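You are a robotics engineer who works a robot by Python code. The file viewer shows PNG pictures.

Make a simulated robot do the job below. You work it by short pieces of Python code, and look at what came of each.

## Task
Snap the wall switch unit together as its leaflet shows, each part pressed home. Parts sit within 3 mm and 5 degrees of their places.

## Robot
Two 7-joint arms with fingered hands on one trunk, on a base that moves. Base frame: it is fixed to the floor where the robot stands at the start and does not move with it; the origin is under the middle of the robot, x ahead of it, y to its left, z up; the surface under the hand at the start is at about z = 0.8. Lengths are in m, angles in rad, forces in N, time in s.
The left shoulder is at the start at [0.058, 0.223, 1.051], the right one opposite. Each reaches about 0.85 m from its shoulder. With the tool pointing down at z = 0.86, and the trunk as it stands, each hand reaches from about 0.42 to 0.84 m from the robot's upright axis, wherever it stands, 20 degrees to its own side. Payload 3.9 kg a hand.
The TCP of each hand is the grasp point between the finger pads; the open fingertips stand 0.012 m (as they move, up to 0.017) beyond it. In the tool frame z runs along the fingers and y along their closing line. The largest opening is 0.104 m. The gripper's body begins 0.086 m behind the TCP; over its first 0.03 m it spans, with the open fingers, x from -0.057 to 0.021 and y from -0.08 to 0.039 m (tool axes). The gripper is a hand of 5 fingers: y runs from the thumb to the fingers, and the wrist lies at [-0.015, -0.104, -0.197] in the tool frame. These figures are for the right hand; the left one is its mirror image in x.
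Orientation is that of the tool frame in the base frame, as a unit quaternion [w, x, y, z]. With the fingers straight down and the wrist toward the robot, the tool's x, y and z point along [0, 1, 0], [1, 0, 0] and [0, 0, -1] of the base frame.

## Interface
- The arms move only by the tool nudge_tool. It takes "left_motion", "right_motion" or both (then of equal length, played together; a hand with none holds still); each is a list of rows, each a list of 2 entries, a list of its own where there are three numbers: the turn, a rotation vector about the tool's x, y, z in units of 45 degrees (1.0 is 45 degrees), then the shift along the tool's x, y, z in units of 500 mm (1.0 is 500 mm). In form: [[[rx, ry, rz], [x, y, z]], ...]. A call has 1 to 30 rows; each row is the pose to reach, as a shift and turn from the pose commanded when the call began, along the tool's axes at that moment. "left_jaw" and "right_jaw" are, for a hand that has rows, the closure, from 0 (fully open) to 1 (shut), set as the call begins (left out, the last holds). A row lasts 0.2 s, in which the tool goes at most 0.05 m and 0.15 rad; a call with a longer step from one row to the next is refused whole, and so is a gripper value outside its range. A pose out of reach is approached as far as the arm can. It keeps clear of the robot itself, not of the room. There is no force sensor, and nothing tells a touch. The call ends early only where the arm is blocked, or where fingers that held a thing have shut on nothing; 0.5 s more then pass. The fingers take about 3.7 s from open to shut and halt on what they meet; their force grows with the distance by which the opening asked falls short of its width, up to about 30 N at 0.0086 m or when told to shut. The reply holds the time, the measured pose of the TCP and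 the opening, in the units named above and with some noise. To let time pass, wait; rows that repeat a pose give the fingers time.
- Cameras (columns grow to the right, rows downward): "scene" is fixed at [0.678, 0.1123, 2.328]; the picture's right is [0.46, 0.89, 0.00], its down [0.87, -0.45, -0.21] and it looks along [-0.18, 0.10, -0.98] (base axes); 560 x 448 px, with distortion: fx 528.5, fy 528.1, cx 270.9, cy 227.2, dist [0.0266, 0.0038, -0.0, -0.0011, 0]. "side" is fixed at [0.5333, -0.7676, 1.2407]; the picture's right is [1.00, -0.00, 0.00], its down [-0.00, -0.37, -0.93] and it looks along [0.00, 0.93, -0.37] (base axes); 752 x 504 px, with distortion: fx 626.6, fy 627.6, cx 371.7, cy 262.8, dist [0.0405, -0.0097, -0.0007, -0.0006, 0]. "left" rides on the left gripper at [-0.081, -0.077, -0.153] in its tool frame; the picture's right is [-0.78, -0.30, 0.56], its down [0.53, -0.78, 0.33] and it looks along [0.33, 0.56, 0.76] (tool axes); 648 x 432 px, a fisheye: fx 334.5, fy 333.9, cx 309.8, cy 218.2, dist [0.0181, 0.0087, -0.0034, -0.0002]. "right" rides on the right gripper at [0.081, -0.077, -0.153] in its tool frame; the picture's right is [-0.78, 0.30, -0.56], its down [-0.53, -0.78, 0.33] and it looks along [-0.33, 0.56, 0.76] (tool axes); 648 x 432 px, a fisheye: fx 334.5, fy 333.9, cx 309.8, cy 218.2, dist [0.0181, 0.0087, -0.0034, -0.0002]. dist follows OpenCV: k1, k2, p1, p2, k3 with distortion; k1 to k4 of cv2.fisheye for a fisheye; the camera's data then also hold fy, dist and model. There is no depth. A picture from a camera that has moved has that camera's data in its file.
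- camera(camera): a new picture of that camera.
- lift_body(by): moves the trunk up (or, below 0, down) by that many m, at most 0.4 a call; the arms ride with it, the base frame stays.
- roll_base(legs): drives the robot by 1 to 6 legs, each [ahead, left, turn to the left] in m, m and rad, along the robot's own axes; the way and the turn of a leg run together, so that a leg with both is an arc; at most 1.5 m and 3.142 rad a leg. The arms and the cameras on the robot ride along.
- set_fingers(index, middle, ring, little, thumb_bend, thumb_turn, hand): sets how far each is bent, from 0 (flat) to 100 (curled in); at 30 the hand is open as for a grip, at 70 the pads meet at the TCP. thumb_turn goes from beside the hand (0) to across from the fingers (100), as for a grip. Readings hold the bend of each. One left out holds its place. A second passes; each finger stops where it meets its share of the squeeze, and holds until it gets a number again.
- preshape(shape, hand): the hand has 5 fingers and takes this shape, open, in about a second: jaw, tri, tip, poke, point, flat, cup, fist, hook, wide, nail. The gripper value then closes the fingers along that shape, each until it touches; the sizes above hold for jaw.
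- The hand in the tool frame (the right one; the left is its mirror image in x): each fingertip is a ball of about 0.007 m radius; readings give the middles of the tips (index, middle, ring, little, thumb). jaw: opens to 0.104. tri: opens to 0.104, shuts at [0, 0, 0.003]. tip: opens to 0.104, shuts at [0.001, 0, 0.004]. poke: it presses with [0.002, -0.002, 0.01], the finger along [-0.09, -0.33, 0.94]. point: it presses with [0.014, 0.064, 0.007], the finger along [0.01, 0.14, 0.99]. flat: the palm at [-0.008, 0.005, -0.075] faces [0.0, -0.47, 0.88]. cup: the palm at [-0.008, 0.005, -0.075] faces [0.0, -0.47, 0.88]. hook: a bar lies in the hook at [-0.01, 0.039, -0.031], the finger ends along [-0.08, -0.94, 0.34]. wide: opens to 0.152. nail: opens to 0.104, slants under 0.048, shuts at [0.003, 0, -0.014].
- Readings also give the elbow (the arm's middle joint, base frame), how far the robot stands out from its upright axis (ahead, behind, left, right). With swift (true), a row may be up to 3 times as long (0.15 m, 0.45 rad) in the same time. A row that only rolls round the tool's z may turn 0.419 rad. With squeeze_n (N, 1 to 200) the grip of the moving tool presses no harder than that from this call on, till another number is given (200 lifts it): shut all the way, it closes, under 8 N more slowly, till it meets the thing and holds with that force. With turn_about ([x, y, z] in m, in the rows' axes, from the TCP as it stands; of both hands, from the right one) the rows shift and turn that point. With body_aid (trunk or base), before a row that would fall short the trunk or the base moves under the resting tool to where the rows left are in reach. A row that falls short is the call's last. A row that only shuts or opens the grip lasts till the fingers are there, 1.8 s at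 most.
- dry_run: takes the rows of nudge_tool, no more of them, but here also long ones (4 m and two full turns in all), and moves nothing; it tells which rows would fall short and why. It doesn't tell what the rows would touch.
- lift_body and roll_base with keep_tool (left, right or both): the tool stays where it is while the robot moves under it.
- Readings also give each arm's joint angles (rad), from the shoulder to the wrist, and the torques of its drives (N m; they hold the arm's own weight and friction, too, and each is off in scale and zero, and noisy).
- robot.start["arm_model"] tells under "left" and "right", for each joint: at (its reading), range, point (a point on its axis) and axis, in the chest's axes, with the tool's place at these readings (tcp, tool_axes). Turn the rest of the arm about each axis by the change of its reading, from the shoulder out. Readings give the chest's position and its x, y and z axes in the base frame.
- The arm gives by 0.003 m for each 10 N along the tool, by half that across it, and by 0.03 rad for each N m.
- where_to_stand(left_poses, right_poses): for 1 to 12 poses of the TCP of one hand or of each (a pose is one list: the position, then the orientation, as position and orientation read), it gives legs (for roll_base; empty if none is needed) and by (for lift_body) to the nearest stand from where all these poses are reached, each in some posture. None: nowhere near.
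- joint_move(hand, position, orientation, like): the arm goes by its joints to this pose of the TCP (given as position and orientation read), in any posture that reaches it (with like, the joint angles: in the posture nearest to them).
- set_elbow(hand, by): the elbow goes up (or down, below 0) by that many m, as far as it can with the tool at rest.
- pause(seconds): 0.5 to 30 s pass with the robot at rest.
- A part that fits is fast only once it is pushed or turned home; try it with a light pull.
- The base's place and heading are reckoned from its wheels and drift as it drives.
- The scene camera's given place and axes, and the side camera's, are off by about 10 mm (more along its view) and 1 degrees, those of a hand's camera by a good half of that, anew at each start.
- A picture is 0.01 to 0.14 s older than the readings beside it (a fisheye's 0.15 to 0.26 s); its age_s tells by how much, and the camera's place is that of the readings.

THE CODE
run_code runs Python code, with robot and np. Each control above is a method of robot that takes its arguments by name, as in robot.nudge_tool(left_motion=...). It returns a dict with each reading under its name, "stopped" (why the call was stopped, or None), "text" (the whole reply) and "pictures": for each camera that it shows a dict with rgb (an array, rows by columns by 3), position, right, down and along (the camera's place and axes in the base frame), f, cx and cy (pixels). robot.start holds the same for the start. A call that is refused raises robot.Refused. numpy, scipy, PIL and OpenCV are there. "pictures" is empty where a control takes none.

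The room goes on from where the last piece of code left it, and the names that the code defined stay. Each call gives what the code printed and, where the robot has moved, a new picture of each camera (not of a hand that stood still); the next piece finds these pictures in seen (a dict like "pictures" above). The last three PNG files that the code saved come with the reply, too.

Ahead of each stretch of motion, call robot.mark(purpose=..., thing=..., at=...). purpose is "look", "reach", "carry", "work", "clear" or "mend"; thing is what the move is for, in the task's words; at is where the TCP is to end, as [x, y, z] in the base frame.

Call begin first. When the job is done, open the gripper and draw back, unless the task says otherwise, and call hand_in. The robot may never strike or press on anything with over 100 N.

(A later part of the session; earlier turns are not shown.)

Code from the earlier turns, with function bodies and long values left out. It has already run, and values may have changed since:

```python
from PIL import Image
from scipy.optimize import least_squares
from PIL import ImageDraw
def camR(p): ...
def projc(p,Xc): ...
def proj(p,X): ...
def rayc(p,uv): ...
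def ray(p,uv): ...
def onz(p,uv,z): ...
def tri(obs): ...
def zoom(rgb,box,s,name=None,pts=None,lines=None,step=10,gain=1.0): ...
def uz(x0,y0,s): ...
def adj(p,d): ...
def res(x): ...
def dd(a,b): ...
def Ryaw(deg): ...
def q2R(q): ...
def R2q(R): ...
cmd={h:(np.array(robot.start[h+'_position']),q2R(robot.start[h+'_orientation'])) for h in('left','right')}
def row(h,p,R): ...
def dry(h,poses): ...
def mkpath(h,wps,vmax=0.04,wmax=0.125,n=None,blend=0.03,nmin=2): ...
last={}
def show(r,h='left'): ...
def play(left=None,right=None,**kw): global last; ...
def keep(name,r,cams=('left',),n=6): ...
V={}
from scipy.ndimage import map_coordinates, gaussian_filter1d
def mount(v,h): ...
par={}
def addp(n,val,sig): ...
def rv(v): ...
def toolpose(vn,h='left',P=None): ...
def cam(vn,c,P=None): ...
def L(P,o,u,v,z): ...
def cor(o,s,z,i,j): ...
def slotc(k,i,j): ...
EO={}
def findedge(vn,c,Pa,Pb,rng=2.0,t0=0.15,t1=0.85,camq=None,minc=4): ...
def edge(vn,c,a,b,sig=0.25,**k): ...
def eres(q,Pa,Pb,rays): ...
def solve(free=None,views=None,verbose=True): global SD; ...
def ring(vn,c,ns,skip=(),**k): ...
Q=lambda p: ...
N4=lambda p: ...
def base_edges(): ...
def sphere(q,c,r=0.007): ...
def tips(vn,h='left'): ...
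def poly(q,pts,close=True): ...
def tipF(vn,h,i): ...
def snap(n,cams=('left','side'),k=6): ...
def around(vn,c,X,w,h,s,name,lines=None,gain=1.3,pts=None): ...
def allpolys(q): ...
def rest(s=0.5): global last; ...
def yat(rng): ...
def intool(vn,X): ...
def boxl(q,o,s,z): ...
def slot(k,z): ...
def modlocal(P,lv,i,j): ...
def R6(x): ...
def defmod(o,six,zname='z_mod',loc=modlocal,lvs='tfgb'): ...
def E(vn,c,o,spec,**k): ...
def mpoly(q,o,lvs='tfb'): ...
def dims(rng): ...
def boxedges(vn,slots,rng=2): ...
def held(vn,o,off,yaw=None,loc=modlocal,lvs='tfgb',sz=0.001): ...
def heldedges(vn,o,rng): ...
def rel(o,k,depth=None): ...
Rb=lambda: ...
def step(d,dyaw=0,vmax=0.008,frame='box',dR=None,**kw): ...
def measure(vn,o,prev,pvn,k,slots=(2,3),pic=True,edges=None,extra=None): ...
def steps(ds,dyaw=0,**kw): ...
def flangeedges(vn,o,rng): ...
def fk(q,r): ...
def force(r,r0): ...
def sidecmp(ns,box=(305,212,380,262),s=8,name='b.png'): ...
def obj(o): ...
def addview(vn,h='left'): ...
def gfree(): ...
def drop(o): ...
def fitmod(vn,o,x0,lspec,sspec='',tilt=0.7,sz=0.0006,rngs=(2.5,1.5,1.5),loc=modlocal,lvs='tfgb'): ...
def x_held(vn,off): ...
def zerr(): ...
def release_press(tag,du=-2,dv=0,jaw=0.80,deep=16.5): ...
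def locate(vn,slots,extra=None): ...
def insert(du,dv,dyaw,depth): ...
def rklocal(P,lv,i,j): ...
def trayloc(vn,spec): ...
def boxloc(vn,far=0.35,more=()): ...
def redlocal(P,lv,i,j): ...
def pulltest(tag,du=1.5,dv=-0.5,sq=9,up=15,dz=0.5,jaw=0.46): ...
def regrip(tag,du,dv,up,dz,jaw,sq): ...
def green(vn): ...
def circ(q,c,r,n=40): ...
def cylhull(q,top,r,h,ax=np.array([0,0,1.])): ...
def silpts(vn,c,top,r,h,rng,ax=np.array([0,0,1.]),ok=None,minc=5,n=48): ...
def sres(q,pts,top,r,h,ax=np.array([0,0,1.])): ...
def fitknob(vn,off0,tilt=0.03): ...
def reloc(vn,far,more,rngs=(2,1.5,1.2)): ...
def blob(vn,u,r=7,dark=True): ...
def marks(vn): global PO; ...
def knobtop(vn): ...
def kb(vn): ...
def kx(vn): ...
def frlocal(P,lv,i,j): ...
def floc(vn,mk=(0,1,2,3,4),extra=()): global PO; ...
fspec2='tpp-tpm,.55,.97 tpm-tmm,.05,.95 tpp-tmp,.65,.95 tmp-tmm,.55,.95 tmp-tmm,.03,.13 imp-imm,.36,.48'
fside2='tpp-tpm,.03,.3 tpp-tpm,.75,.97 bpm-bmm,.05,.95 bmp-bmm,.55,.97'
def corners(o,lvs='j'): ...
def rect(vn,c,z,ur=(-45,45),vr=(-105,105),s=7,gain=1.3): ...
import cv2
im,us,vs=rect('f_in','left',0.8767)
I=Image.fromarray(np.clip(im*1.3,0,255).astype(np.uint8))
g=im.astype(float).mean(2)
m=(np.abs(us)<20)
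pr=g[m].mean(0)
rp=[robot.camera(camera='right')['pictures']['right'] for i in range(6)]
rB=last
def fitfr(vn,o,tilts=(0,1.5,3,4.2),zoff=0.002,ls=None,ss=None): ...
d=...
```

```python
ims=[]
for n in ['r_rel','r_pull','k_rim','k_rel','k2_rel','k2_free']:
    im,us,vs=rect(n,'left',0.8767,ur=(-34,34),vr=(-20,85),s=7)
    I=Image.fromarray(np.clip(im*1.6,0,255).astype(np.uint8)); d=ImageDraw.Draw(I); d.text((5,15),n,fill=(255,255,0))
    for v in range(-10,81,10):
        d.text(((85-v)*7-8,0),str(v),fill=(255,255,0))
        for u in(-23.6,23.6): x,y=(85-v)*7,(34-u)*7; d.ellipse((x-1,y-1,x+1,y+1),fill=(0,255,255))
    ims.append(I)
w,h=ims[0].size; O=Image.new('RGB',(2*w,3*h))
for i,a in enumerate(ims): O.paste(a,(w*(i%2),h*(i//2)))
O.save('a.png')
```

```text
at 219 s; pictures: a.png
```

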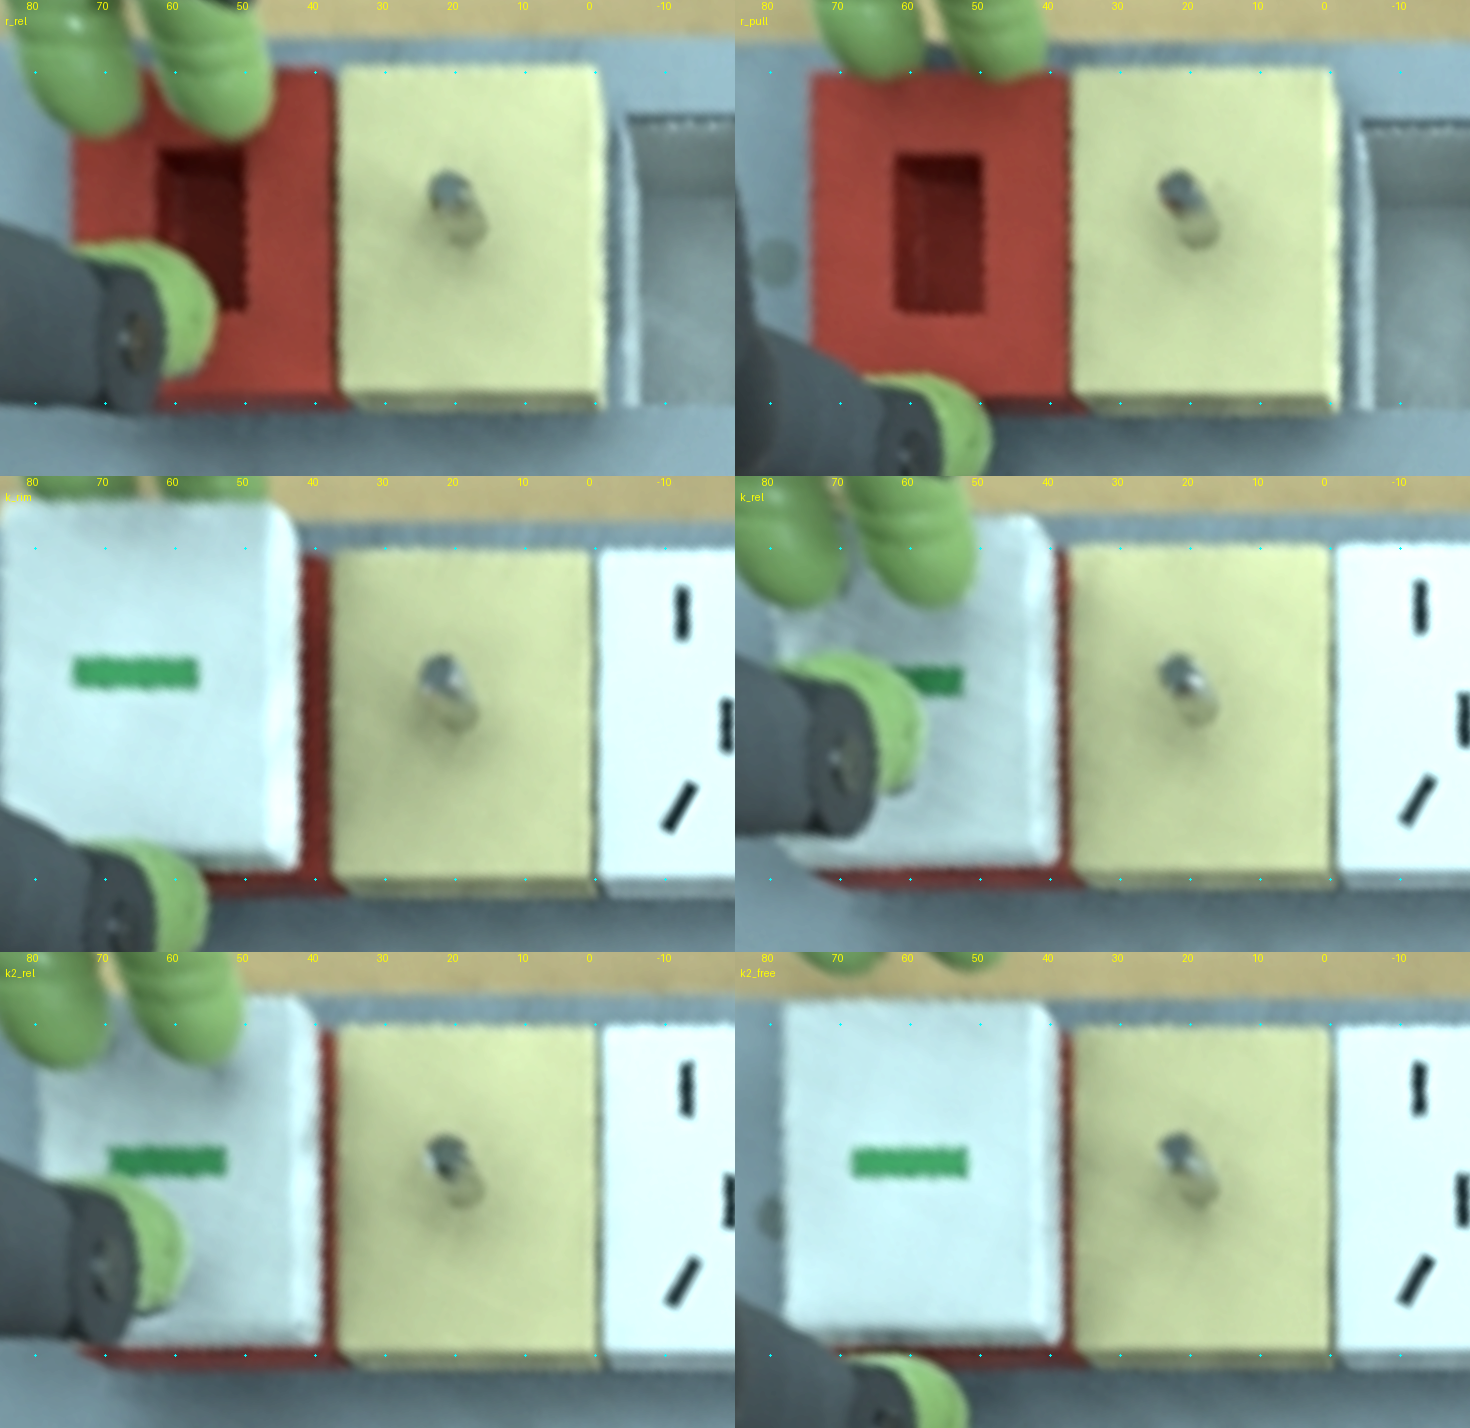

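```python
steps([[-0.3,0,3.0],[-1.5,0,4.0],[-2.0,0,4.0],[-2.0,0,2.0],[-2.0,0,0.0],[-1.7,0,-1.5]],dyaw=0.4); rest(); print('F',force(last,rB).round(1),'zerr',zerr())
snap('f_in3')
floc('f_in3')
fitfr('f_in3','fi4')
around('f_in3','left',slot(1.5,0.88)+[0,-0.02,0],340,290,4,'a.png',lambda q:mpoly(q,'fi4','t'),gain=1.2)
sidecmp(['f_in2','f_in3'],(300,195,390,285),8)
```

```text
t 220.0 stopped None pos [0.477  0.2273 0.8841] err mm [1.3 0.9 4.6] rot err deg [-0.57  0.    0.26] w 0.0667
 tips [[-0.009, 0.0413, 0.004], [0.0092, 0.0423, 0.0048], [0.0254, -0.0038, -0.0662], [0.0369, -0.0063, -0.0708], [0.0002, -0.04, 0.0032]] bend [43.0, 43.0, 100.0, 100.0, 45.0, 99.0]
 q [2.29, 0.937, -2.108, 2.232, 1.103, -1.306, 1.637] tau [8.85, -3.83, 4.6, -0.96, 0.47, 0.07, -0.08] elbow [0.2396, 0.4772, 1.1556] base [0.0003, 0.0012, 0.002] chest [0.0189, -0.0009, 1.0579]
t 220.5 stopped None pos [0.477  0.2273 0.8839] err mm [1.3 0.9 4.4] rot err deg [-0.57  0.    0.26] w 0.0667
 tips [[-0.009, 0.0413, 0.004], [0.0092, 0.0423, 0.0048], [0.0254, -0.0038, -0.0662], [0.0369, -0.0063, -0.0708], [0.0002, -0.04, 0.0032]] bend [43.0, 44.0, 100.0, 100.0, 45.0, 99.0]
 q [2.29, 0.939, -2.108, 2.232, 1.101, -1.304, 1.637] tau [8.43, -3.0, 4.12, -0.55, 0.52, -0.05, -0.06] elbow [0.2396, 0.4772, 1.1556] base [0.0003, 0.0012, 0.002] chest [0.0188, -0.001, 1.0578]
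F [ 1.6 -0.3  6.5] zerr 4.3999999999999595
f_in3 settled [0.4774 0.2269 0.884 ] err [1.7 0.5 4.5] [-0.5   0.02  0.32]
cost 13.0
cost 26.6
cost 26.7
f_in3 tool [0.4769 0.2269 0.8831] err box frame [1.3 0.1 3.6] [-0.15 -0.08 -0.07]
0 157 102.7 [ 0.4758  0.2281  0.8819 15.1103 -0.6735  2.7608]
1.5 203 118.6 [ 0.4766  0.2273  0.8812 15.8271  3.3524 -0.3405]
3 230 56.3 [ 0.4776  0.2272  0.8802 15.4544  4.1493 -0.8581]
4.2 237 55.9 [ 0.4776  0.2272  0.8802 15.4587  4.1858 -0.893 ]
top rel [ 0.2  0.1 13. ] bottom rel [0.3 0.7 4.8] yaw 0.11 tilt [ 4.19 -0.89]
jpp [24.3 77.2 10.8]
jmp [-24.1  77.1  10.1]
jpm [ 24.7 -75.6  -0.4]
jmm [-23.7 -75.7  -1.1]
in tool [0.1 0.8 2.9]
a.png zoom 172 121 4
at 221 s; pictures: scene, side, a.png, b.png
```

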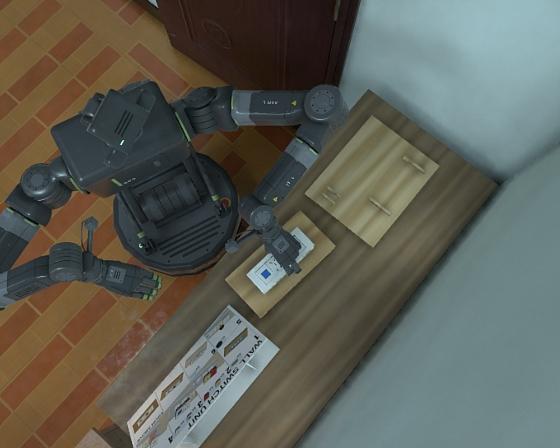

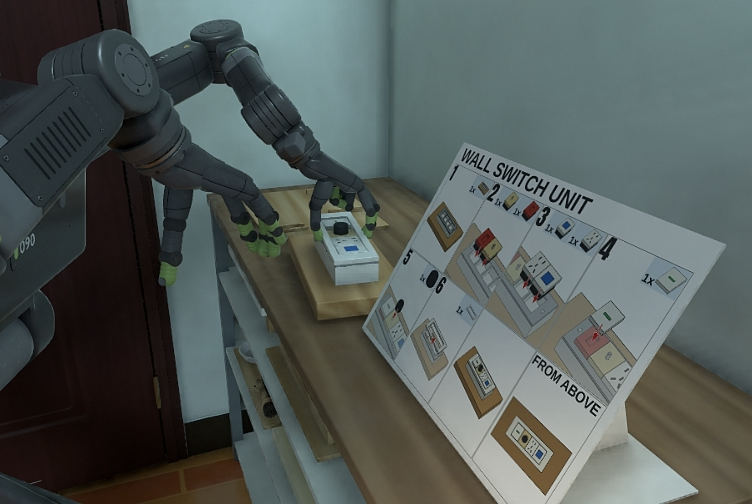

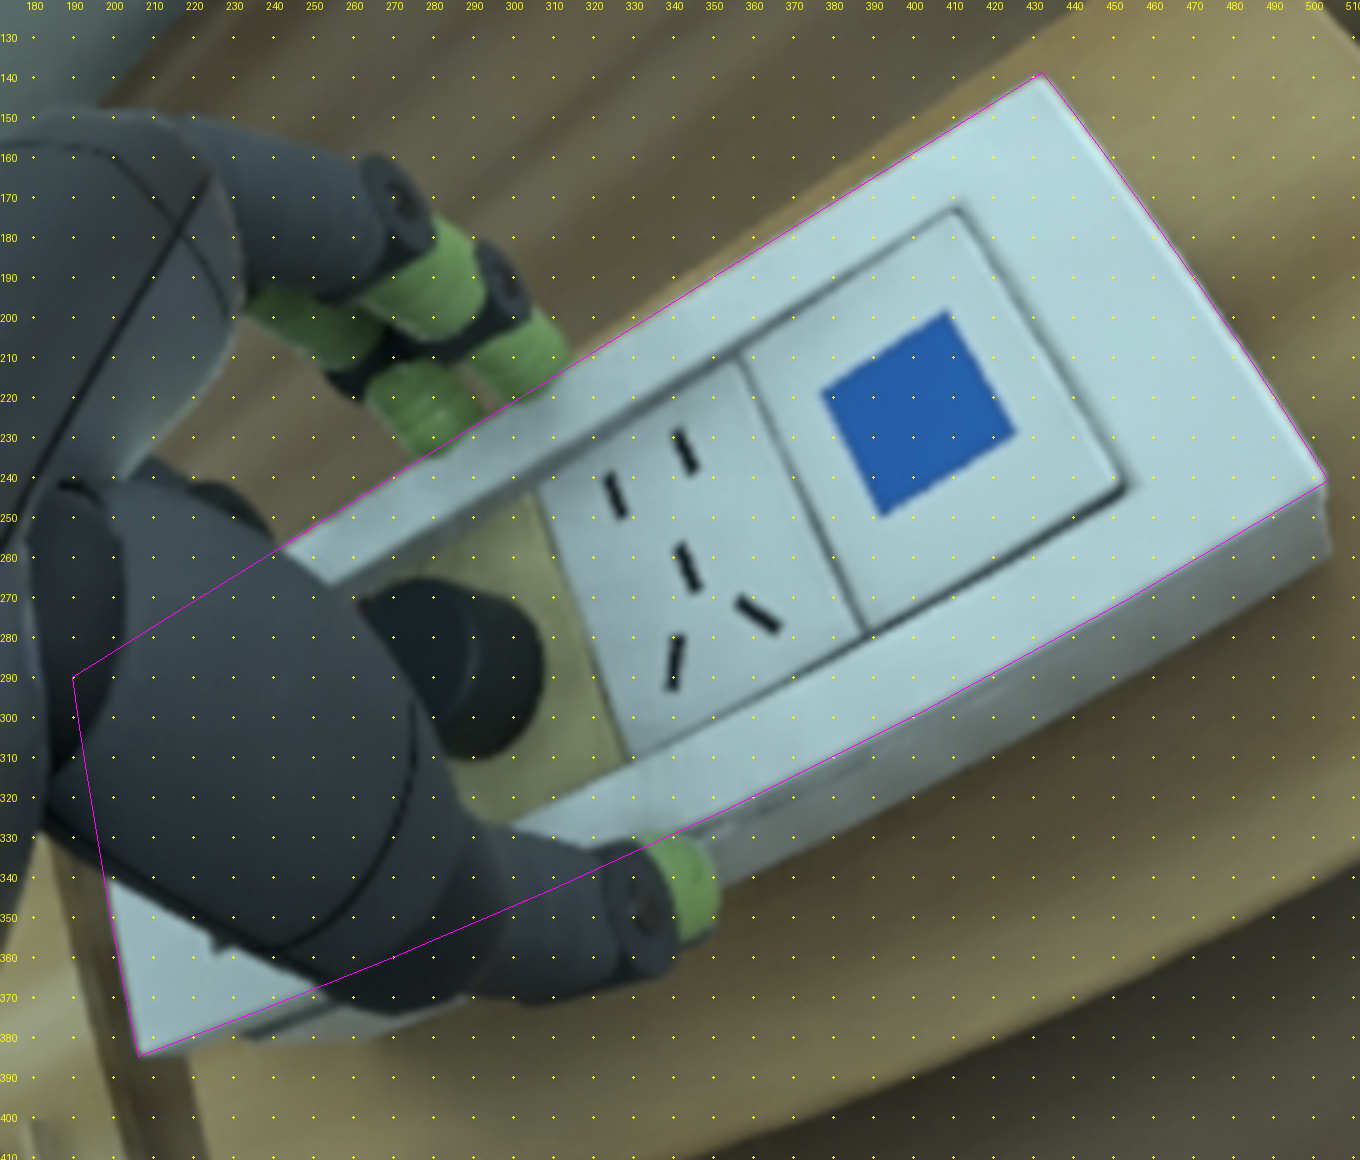

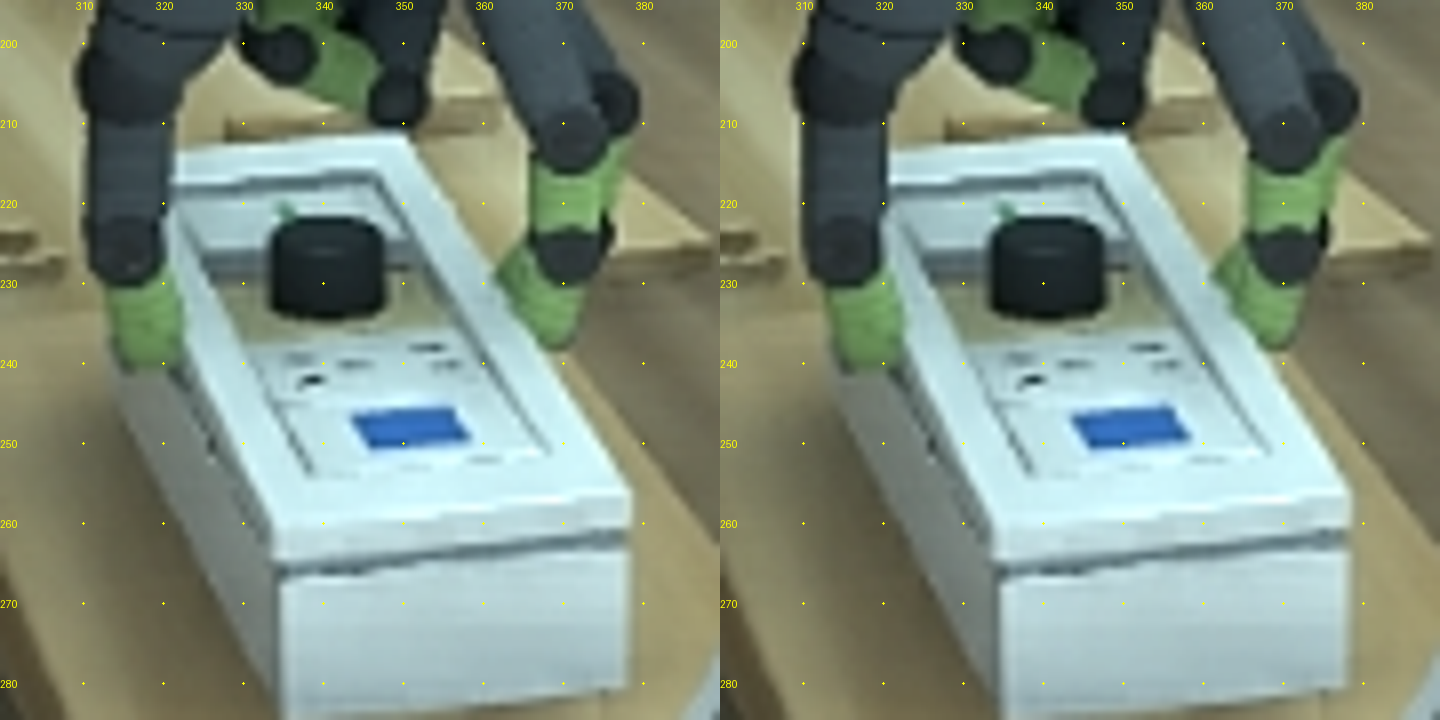

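```python
def vprof(vn,v,ur,zr,c='side'):
    q=cam(vn,c); zs=np.arange(zr[0],zr[1],0.1); us=np.linspace(*ur,40); Z,U=np.meshgrid(zs,us)
    X=slot(1.5,0.8672)+(Rb()@np.stack([U.ravel(),0*U.ravel()+v,Z.ravel()])/1000).T; px=proj(q,X)
    g=map_coordinates(V[vn][c]['rgb'].astype(float).mean(2),[px[:,1],px[:,0]],order=1).reshape(Z.shape).mean(0)
    d=gaussian_filter1d(g,5,order=1)*10; pk=[(round(zs[i],1),round(d[i],1)) for i in range(1,len(zs)-1) if abs(d[i])>3 and abs(d[i])>=abs(d[i-1]) and abs(d[i])>abs(d[i+1])]
    print(vn,'v',v,[(float(a),float(b)) for a,b in pk])
for n in['f_lift','f_over','f_in','f_in2','f_in3']: vprof(n,-95.55,(-28,-8),(-8,36)); vprof(n,-95.55,(8,28),(-8,36))
print()
for n in['f_lift','f_over']: vprof(n,-75.5,(-20,20),(-3,14))
print()
for n in['f_lift','f_over','f_in','f_in2','f_in3']: vprof(n,76.6,(-18,18),(10,42))
```

```text
f_lift v -95.55 [(-4.8, 3.9), (-2.3, -29.0), (7.0, -4.2), (9.7, 17.1), (18.2, 16.8), (22.5, -21.0), (27.3, -4.4), (30.5, 24.4), (33.5, -3.3)]
f_lift v -95.55 [(-4.9, 4.1), (-2.4, -24.0), (0.3, 7.0), (10.0, 11.4), (18.3, 13.5), (20.3, -6.4), (31.9, -3.1)]
f_over v -95.55 [(-5.1, 3.6), (-2.6, -29.1), (0.9, -12.6), (9.6, 12.5), (19.5, -3.5), (22.5, 30.6), (29.6, 5.6), (32.0, -5.9)]
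f_over v -95.55 [(-2.6, -22.1), (0.8, -12.6), (9.9, 11.4), (15.9, 3.2), (18.6, -9.6), (21.9, 29.9), (28.8, 7.3), (31.4, -4.0)]
f_in v -95.55 [(-5.1, 3.1), (-2.7, -30.1), (1.7, 25.4), (8.1, 10.9), (11.0, -3.9), (22.5, -20.2), (27.3, -4.0), (30.5, 23.0), (34.2, -4.9)]
f_in v -95.55 [(-2.5, -22.6), (1.8, 30.9), (8.4, 15.4), (10.5, -7.7), (20.0, -5.1)]
f_in2 v -95.55 [(-5.1, 3.2), (-2.7, -31.1), (0.9, 22.0), (7.6, 9.5), (17.0, -3.5), (22.5, -20.3), (27.4, -4.0), (30.5, 23.0), (34.2, -4.9)]
f_in2 v -95.55 [(-2.4, -23.9), (1.0, 24.6), (8.0, 13.7), (10.2, -6.3), (20.1, -5.3), (23.4, -3.0), (32.1, -3.1)]
f_in3 v -95.55 [(-5.1, 3.1), (-2.7, -31.1), (0.8, 21.8), (7.6, 9.5), (16.9, -3.4), (22.5, -20.5), (27.3, -3.9), (30.5, 23.0), (34.3, -4.8)]
f_in3 v -95.55 [(-2.4, -23.7), (0.9, 24.9), (7.8, 14.0), (10.1, -6.5), (20.2, -5.3), (32.3, -3.3)]

f_lift v -75.5 [(-1.2, -4.3), (1.6, 18.2), (10.1, 24.2), (13.1, -9.6)]
f_over v -75.5 [(-1.7, -4.2), (1.4, 14.1), (9.0, 4.0), (11.0, -8.1), (13.2, 14.5)]

f_lift v 76.6 [(10.8, 20.0), (16.6, -25.2), (24.7, -7.0), (34.1, 5.9)]
f_over v 76.6 [(10.7, 15.0), (16.7, -7.8), (31.2, 22.1), (37.9, -21.3)]
f_in v 76.6 [(10.8, 16.9), (16.6, -21.8), (20.4, 33.2), (28.7, -30.7), (34.2, 10.4), (40.8, -5.2)]
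f_in2 v 76.6 [(10.8, 16.9), (16.6, -20.9), (20.4, 31.9), (28.8, -32.4), (34.2, 9.0), (36.9, -3.1), (40.9, -6.7)]
f_in3 v 76.6 [(10.8, 16.9), (16.6, -20.9), (20.5, 32.2), (28.8, -32.9), (34.0, 8.2), (36.9, -3.5), (41.0, -6.4)]
at 221 s; pictures: none, as the robot has not moved
```

```python
robot.mark(purpose='mend',thing='cover frame',at=[0.4765,0.2266,0.8775])
p0,R0=cmd['left']; vax=Rb()[:,1]
def fp(du,dv,dz,roll): return (p0+Rb()@np.array([du,dv,dz])/1000, rv(vax*np.radians(roll))@R0)
play([fp(0.3,-0.1,4.0,1.0),fp(0,-0.2,6.0,2.5),fp(-0.4,-0.2,6.3,3.0)]); rest(); print('F',force(last,rB).round(1),'zerr',zerr())
snap('f_hook'); floc('f_hook')
for n in['f_in3','f_hook']: vprof(n,-95.55,(-28,-8),(-8,20)); vprof(n,-95.55,(8,28),(-8,20)); vprof(n,76.6,(-18,0),(14,34)); vprof(n,76.6,(0,18),(14,34))
def rectpic(ns,name='a.png',z=0.8767):
    ims=[]
    for n in ns:
        im,us,vs=rect(n,'left',z); I=Image.fromarray(np.clip(im*1.3,0,255).astype(np.uint8)); d=ImageDraw.Draw(I)
        for v in range(-100,101,10):
            d.text(((105-v)*7-8,0),str(v),fill=(255,255,0))
            for u in(-23.6,23.6): x,y=(105-v)*7,(45-u)*7; d.ellipse((x-1,y-1,x+1,y+1),fill=(255,0,255))
        ims.append(I)
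    w,h=ims[0].size; O=Image.new('RGB',(w,h*len(ims)))
    for i,a in enumerate(ims): O.paste(a,(0,h*i))
    O.save(name)
rectpic(['f_in3','f_hook']); sidecmp(['f_in3','f_hook'],(300,195,390,285),8)
```

```text
t 221.6 stopped None pos [0.4755 0.2278 0.8863] err mm [0.2 1.7 0.5] rot err deg [-0.25  0.19  0.09] w 0.0668
 tips [[-0.009, 0.0413, 0.004], [0.0092, 0.0423, 0.0048], [0.0254, -0.0038, -0.0662], [0.0369, -0.0063, -0.0708], [0.0002, -0.04, 0.0032]] bend [43.0, 43.0, 100.0, 100.0, 46.0, 99.0]
 q [2.297, 0.934, -2.093, 2.194, 1.189, -1.304, 1.583] tau [11.97, -3.76, 6.62, -1.26, 0.22, -0.06, -0.11] elbow [0.238, 0.4791, 1.1561] base [0.0004, 0.0012, 0.002] chest [0.0197, 0.0007, 1.057]
t 222.1 stopped None pos [0.4756 0.2278 0.8862] err mm [0.3 1.7 0.4] rot err deg [-0.18  0.28  0.09] w 0.0668
 tips [[-0.009, 0.0413, 0.004], [0.0092, 0.0423, 0.0048], [0.0254, -0.0038, -0.0662], [0.0369, -0.0063, -0.0708], [0.0002, -0.04, 0.0032]] bend [43.0, 43.0, 100.0, 100.0, 46.0, 99.0]
 q [2.297, 0.934, -2.093, 2.194, 1.189, -1.304, 1.583] tau [11.86, -3.53, 6.64, -1.08, 0.16, -0.06, -0.08] elbow [0.238, 0.4791, 1.1561] base [0.0003, 0.0012, 0.002] chest [0.0197, 0.0007, 1.057]
F [ 3.6 -0.1 -1.8] zerr 0.39999999999995595
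f_hook settled [0.4762 0.2266 0.8867] err [0.9 0.4 0.9] [-0.15  0.17  0.1 ]
cost 13.1
cost 18.1
cost 18.0
f_hook tool [0.4771 0.2269 0.8859] err box frame [1.9 0.2 0.1] [-0.1   0.09 -0.06]
f_in3 v -95.55 [(-5.1, 3.1), (-2.7, -31.1), (0.8, 21.8), (7.6, 9.5), (16.9, -3.4)]
f_in3 v -95.55 [(-2.4, -23.7), (0.9, 24.9), (7.8, 14.0), (10.1, -6.5)]
f_in3 v 76.6 [(16.5, -17.5), (20.4, 31.7), (28.7, -34.1), (33.0, 4.6)]
f_in3 v 76.6 [(16.7, -24.4), (20.6, 33.1), (28.9, -32.0), (33.0, 8.6)]
f_hook v -95.55 [(-5.1, 3.1), (-2.7, -31.2), (0.8, -25.1), (3.8, 51.8), (11.0, 12.9), (13.2, -6.9)]
f_hook v -95.55 [(-2.8, -21.2), (-0.3, -8.5), (2.2, 34.9), (9.3, 11.6), (11.6, -4.1), (19.1, -3.1)]
f_hook v 76.6 [(16.6, -15.5), (23.3, 28.5), (30.7, -35.0), (33.1, 6.5)]
f_hook v 76.6 [(16.8, -24.0), (21.8, 34.7), (24.2, -4.5), (29.5, -42.8), (33.1, 9.1)]
at 222 s; pictures: scene, left, side, a.png, b.png
```

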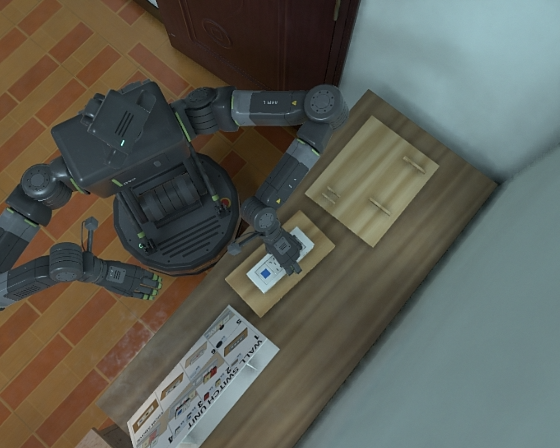

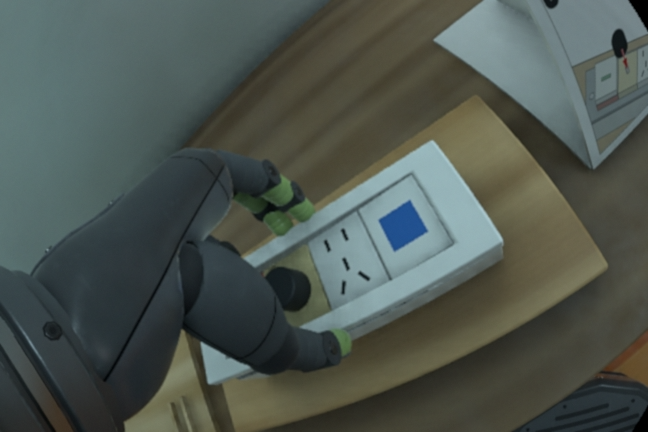

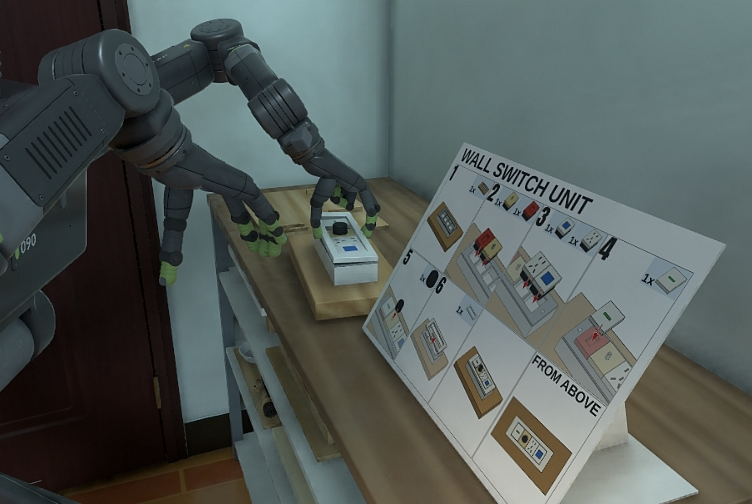

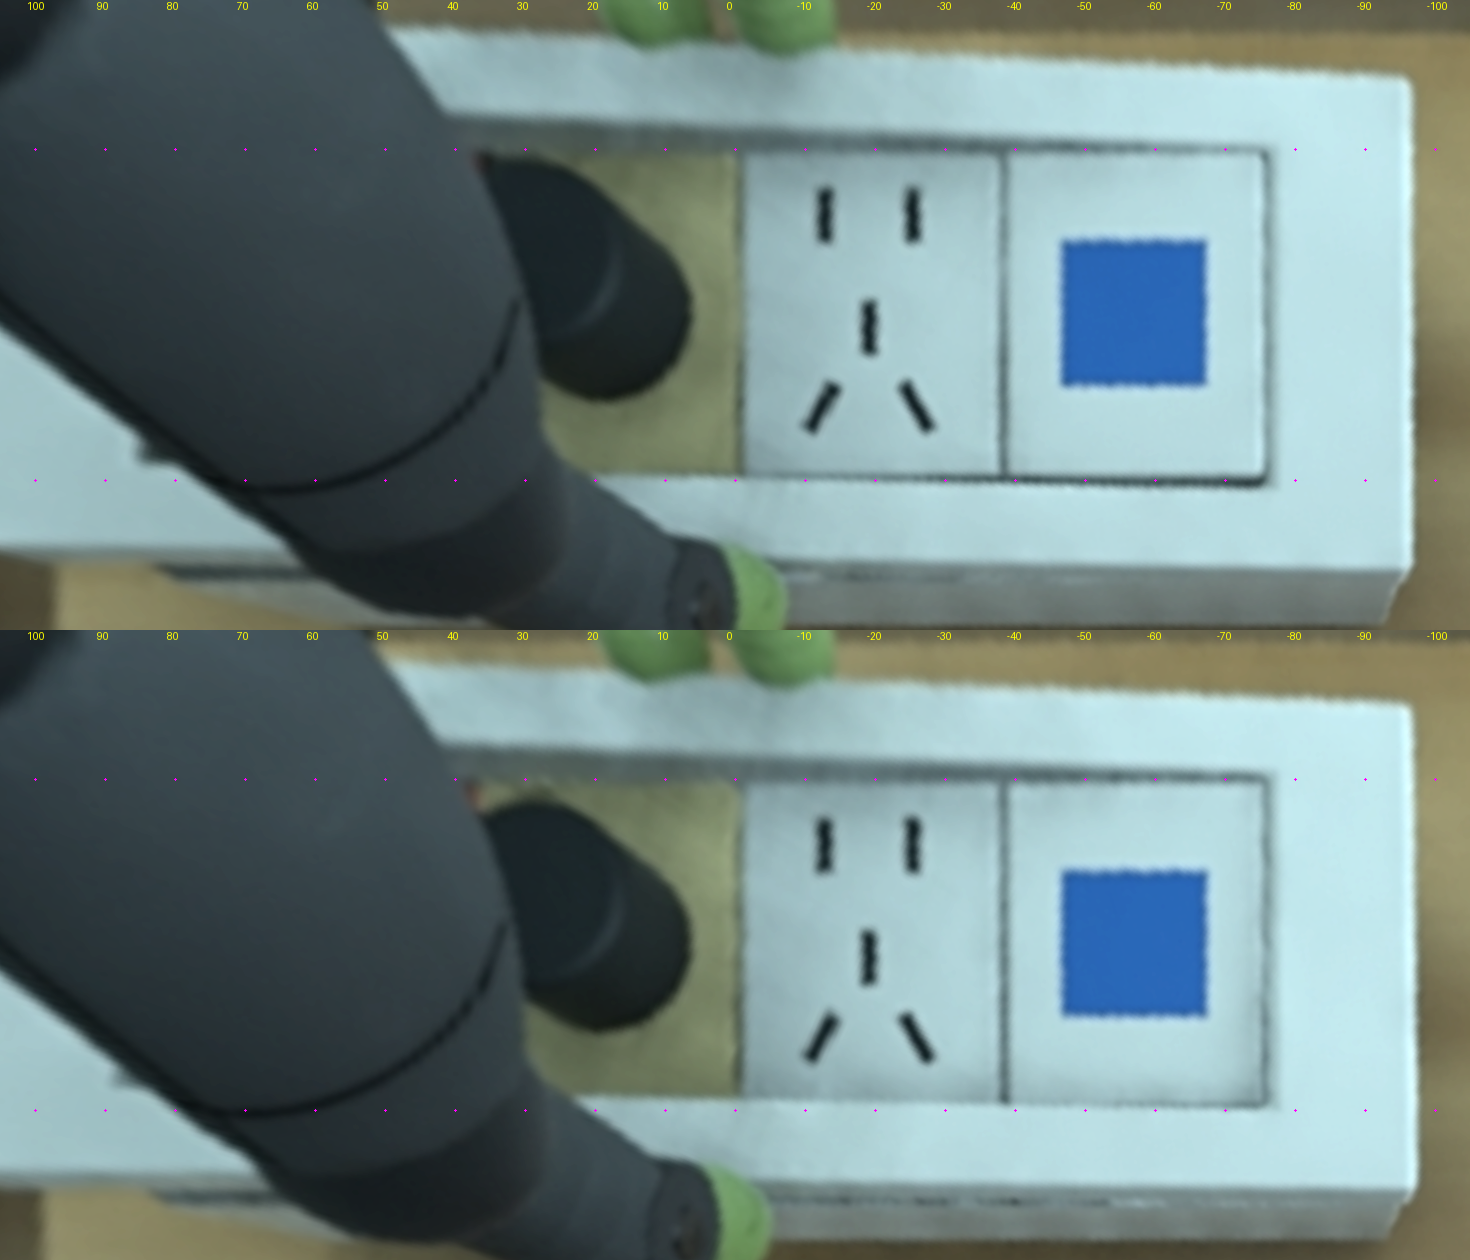

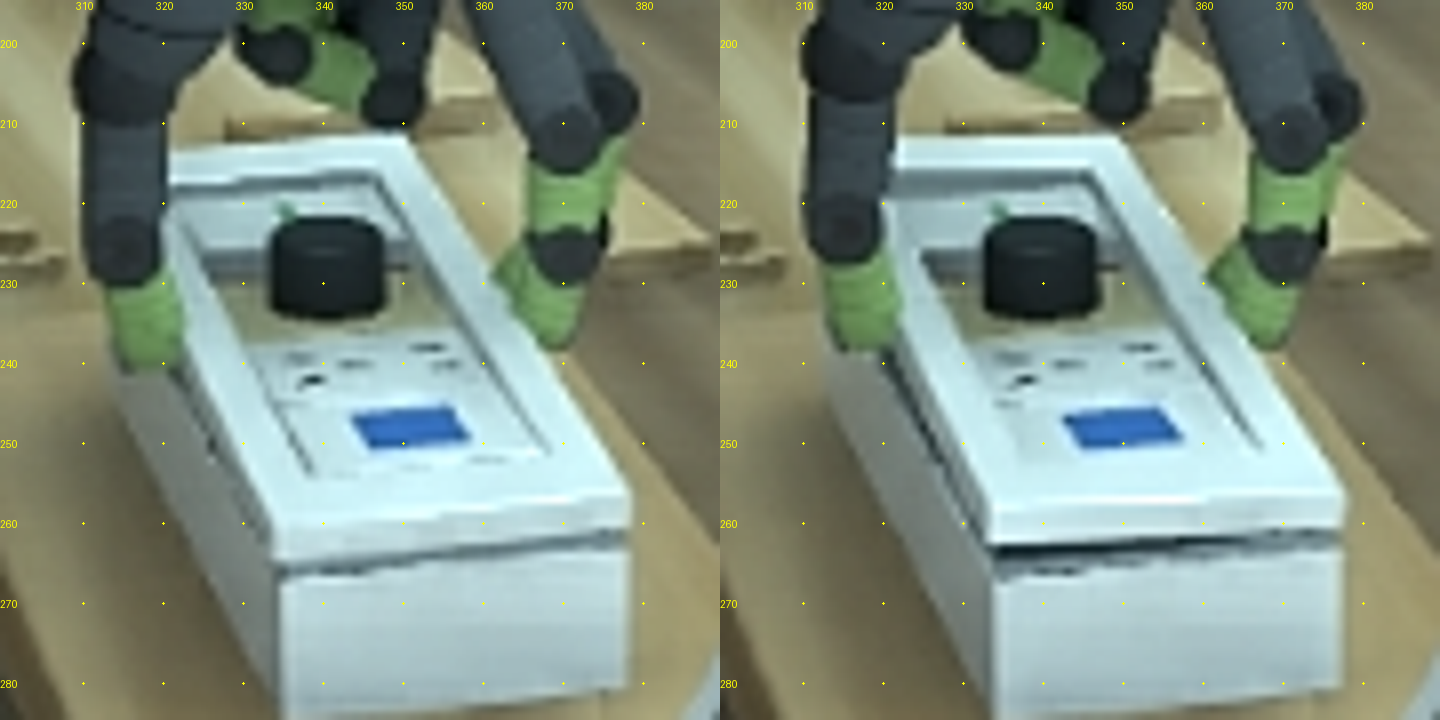

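```python
play([fp(-0.4,-0.2,4.5,2.0),fp(-0.3,-0.2,2.5,1.0),fp(0.0,-0.2,0.5,0.2),fp(0.8,-0.2,-2.2,0.0)]); rest(); print('F',force(last,rB).round(1),'zerr',zerr())
snap('f_in4'); floc('f_in4')
for n in['f_in3','f_in4']: vprof(n,-95.55,(-28,-8),(-8,20)); vprof(n,-95.55,(8,28),(-8,20)); vprof(n,76.6,(-18,0),(6,34)); vprof(n,76.6,(0,18),(6,34))
rectpic(['f_in3','f_in4']); sidecmp(['f_in3','f_in4'],(300,195,390,285),8)
```

```text
t 223.3 stopped None pos [0.4759 0.227  0.8837] err mm [-0.6  0.6  6.4] rot err deg [-0.5   0.09  0.1 ] w 0.0659
 tips [[-0.0093, 0.0404, 0.004], [0.0083, 0.0412, 0.003], [0.0254, -0.0038, -0.0662], [0.0369, -0.0063, -0.0708], [0.0011, -0.0424, 0.0037]] bend [44.0, 44.0, 100.0, 100.0, 45.0, 99.0]
 q [2.306, 0.93, -2.129, 2.232, 1.103, -1.297, 1.646] tau [7.77, -3.25, 3.12, -1.33, 0.42, -0.08, -0.16] elbow [0.238, 0.4791, 1.1561] base [0.0003, 0.0012, 0.002] chest [0.019, -0.0, 1.0576]
t 223.8 stopped None pos [0.476  0.2271 0.8837] err mm [-0.5  0.7  6.4] rot err deg [-0.5   0.09  0.1 ] w 0.0661
 tips [[-0.0093, 0.0404, 0.004], [0.0083, 0.0412, 0.003], [0.0254, -0.0038, -0.0662], [0.0369, -0.0063, -0.0708], [0.0011, -0.0424, 0.0037]] bend [44.0, 44.0, 100.0, 100.0, 45.0, 99.0]
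 q [2.306, 0.932, -2.129, 2.232, 1.103, -1.297, 1.646] tau [7.75, -2.86, 3.13, -1.39, 0.45, 0.0, -0.08] elbow [0.238, 0.4791, 1.1561] base [0.0003, 0.0012, 0.002] chest [0.0191, 0.0001, 1.0575]
F [-1.1 -0.8 10. ] zerr 6.399999999999961
f_in4 settled [0.4768 0.2269 0.8837] err [0.4 0.5 6.4] [-0.56  0.07  0.07]
cost 10.7
cost 28.0
cost 28.7
f_in4 tool [0.4776 0.2269 0.8824] err box frame [1.3 0.2 5.1] [-0.02  0.    0.05]
f_in3 v -95.55 [(-5.1, 3.1), (-2.7, -31.1), (0.8, 21.8), (7.6, 9.5), (16.9, -3.4)]
f_in3 v -95.55 [(-2.4, -23.7), (0.9, 24.9), (7.8, 14.0), (10.1, -6.5)]
f_in3 v 76.6 [(16.5, -17.5), (20.4, 31.7), (28.7, -34.1), (33.0, 4.6)]
f_in3 v 76.6 [(10.3, 40.8), (13.8, 3.8), (16.7, -24.4), (20.6, 33.1), (28.9, -32.0), (33.0, 8.6)]
f_in4 v -95.55 [(-2.6, -31.5), (0.9, 22.2), (7.7, 9.6), (16.9, -3.5)]
f_in4 v -95.55 [(-2.6, -22.4), (1.1, 24.9), (8.1, 13.0), (10.3, -5.9)]
f_in4 v 76.6 [(8.1, 3.9), (16.7, -18.6), (20.4, 33.6), (23.0, -3.2), (28.7, -34.8), (32.9, 4.5)]
f_in4 v 76.6 [(10.5, 42.9), (13.8, 3.8), (16.7, -25.1), (20.6, 34.0), (29.0, -33.3), (33.1, 7.7)]
at 224 s; pictures: scene, left, side, a.png, b.png
```

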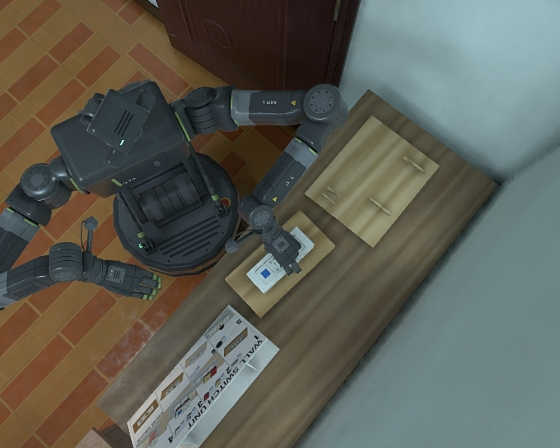

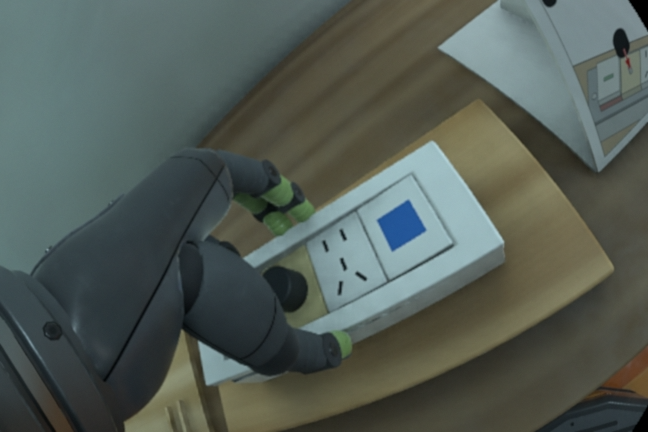

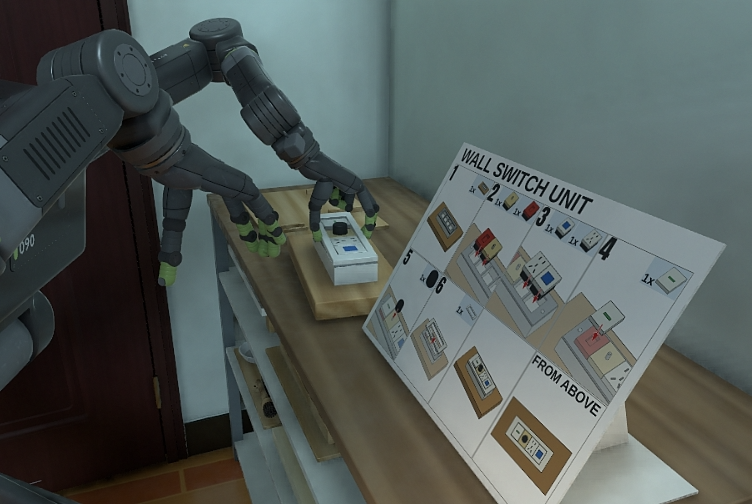

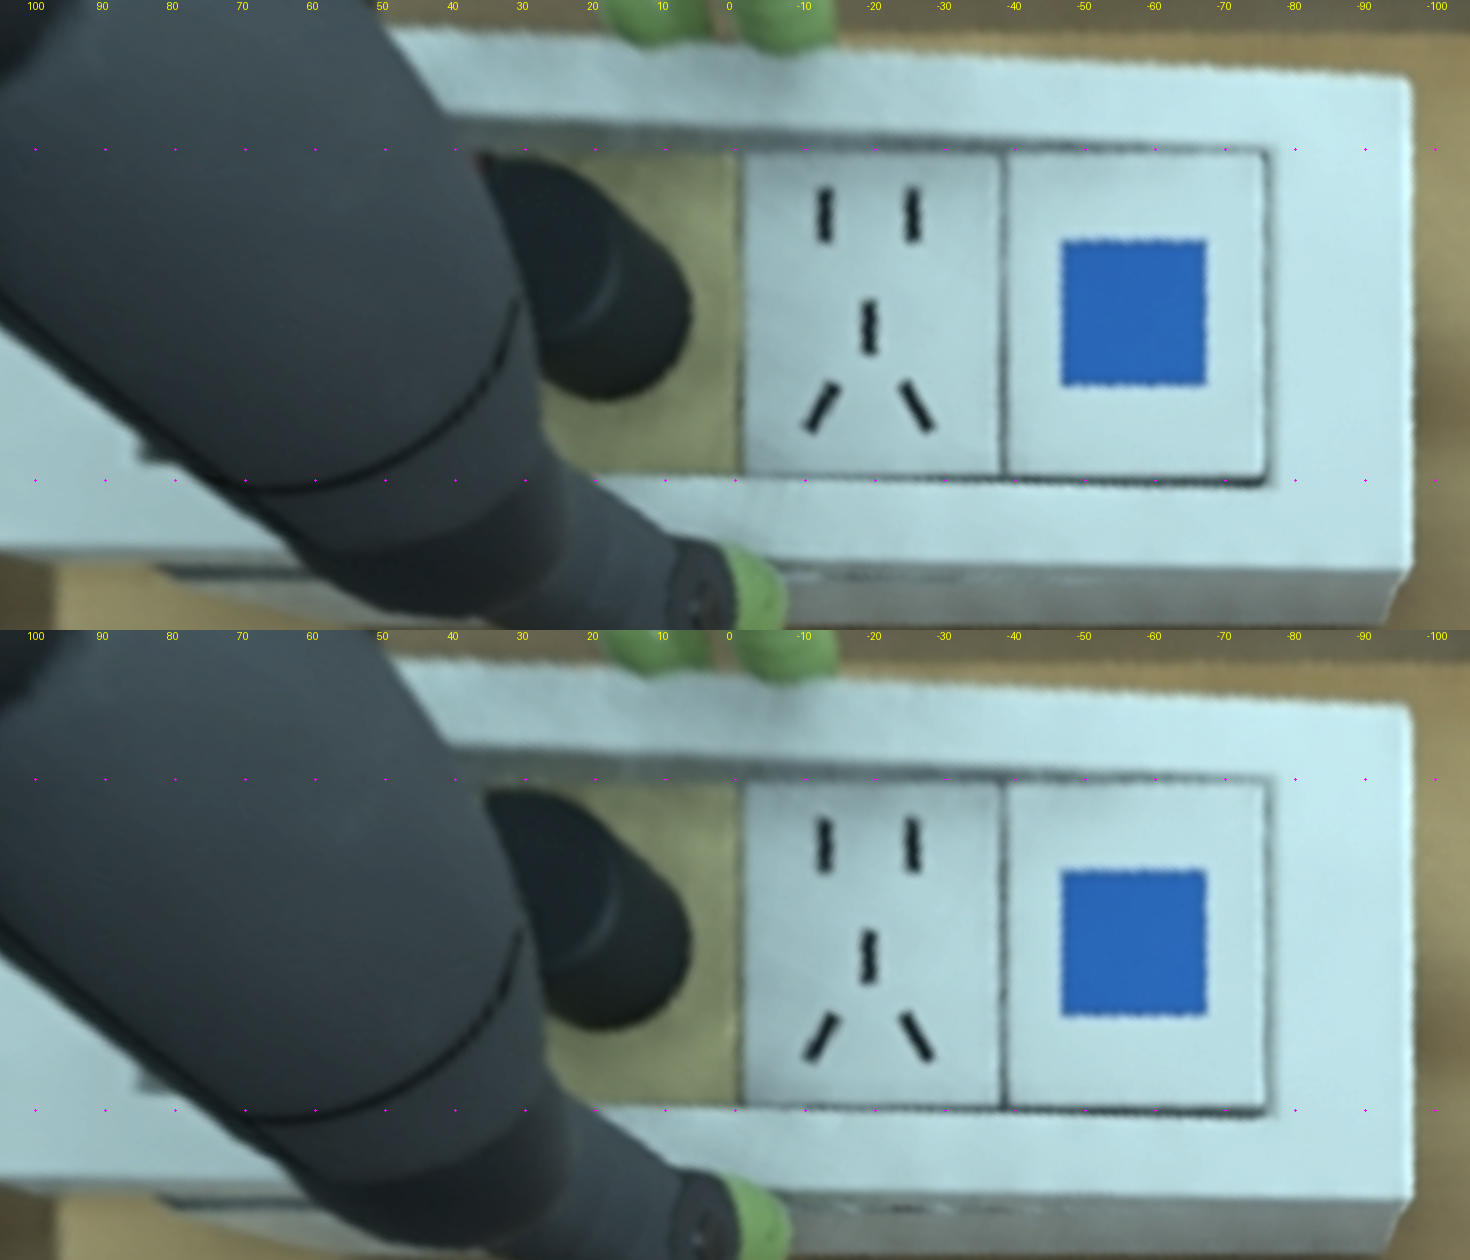

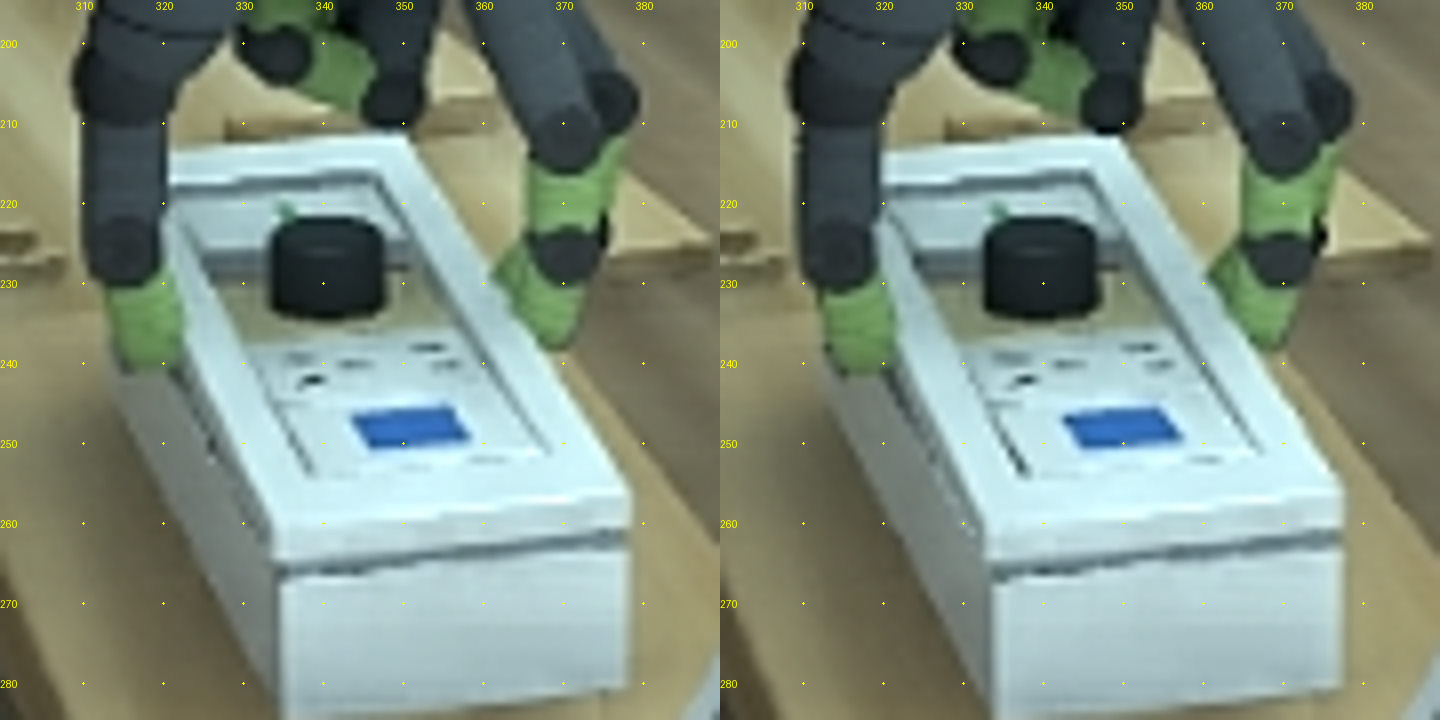

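```python
def shift(a,b,box,c='side'):
    x0,y0,x1,y1=box; A=V[a][c]['rgb'].astype(np.float32).mean(2); B=V[b][c]['rgb'].astype(np.float32).mean(2)
    yy,xx=np.mgrid[y0:y1,x0:x1]
    s=least_squares(lambda d:(map_coordinates(B,[yy+d[1],xx+d[0]],order=3)*d[2]+d[3]-A[y0:y1,x0:x1]).ravel(),[-0.3,0.1,1,0],loss='soft_l1',f_scale=5,diff_step=1e-3)
    return s.x[:2].round(2)
for nm,bx in dict(knob=(331,223,349,236),blue=(340,243,361,251),boxNR=(328,270,342,289),boxFR=(368,268,382,285),bdNR=(308,296,330,324),bdfar=(352,250,392,262),bdNL=(286,238,304,270),leaflet=(400,200,440,260),tray=(370,215,392,232)).items():
    print(nm,shift('f_in3','f_hook',bx),shift('f_in3','f_in4',bx),shift('f_in','f_in3',bx))
print(green('f_in3'),green('f_in4'))
ims=[]
for n in ['n_rel','n_press2','n_free','n_pull','f_over','n_rim']:
    im,us,vs=rect(n,'left',0.8767,ur=(-34,34),vr=(-40,65),s=7)
    I=Image.fromarray(np.clip(im*1.6,0,255).astype(np.uint8)); d=ImageDraw.Draw(I); d.text((5,15),n,fill=(255,255,0))
    for v in range(-30,61,10):
        d.text(((65-v)*7-8,0),str(v),fill=(255,255,0))
        for u in(-23.6,23.6): x,y=(65-v)*7,(34-u)*7; d.ellipse((x-1,y-1,x+1,y+1),fill=(0,255,255))
    ims.append(I)
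w,h=ims[0].size; O=Image.new('RGB',(2*w,3*h))
for i,a in enumerate(ims): O.paste(a,(w*(i%2),h*(i//2)))
O.save('a.png')
sidecmp(['f_lift','f_in3','f_hook','f_in4'],(315,208,363,240),15)
```

```text
knob [-0.81  0.04] [-0.79  0.01] [-0. -0.]
blue [-1.03  0.03] [-1.02  0.03] [ 0.   -0.01]
boxNR [-0.96  0.07] [-0.98  0.09] [-0. -0.]
boxFR [-0.79  0.04] [-0.79  0.04] [-0.02  0.01]
bdNR [-1.23 -0.03] [-1.24 -0.01] [-0.03 -0.  ]
bdfar [-1.07 -0.55] [-0.9   0.01] [-0.03  0.16]
bdNL [-0.51  0.71] [-0.65  0.43] [0.03 0.11]
leaflet [0. 0.] [ 0. -0.] [-0.  0.]
tray [-0.06  0.01] [-0.41  0.09] [-0.39 -0.02]
[335.2105 220.8726] [334.2959 220.8639]
at 224 s; pictures: a.png, b.png
```

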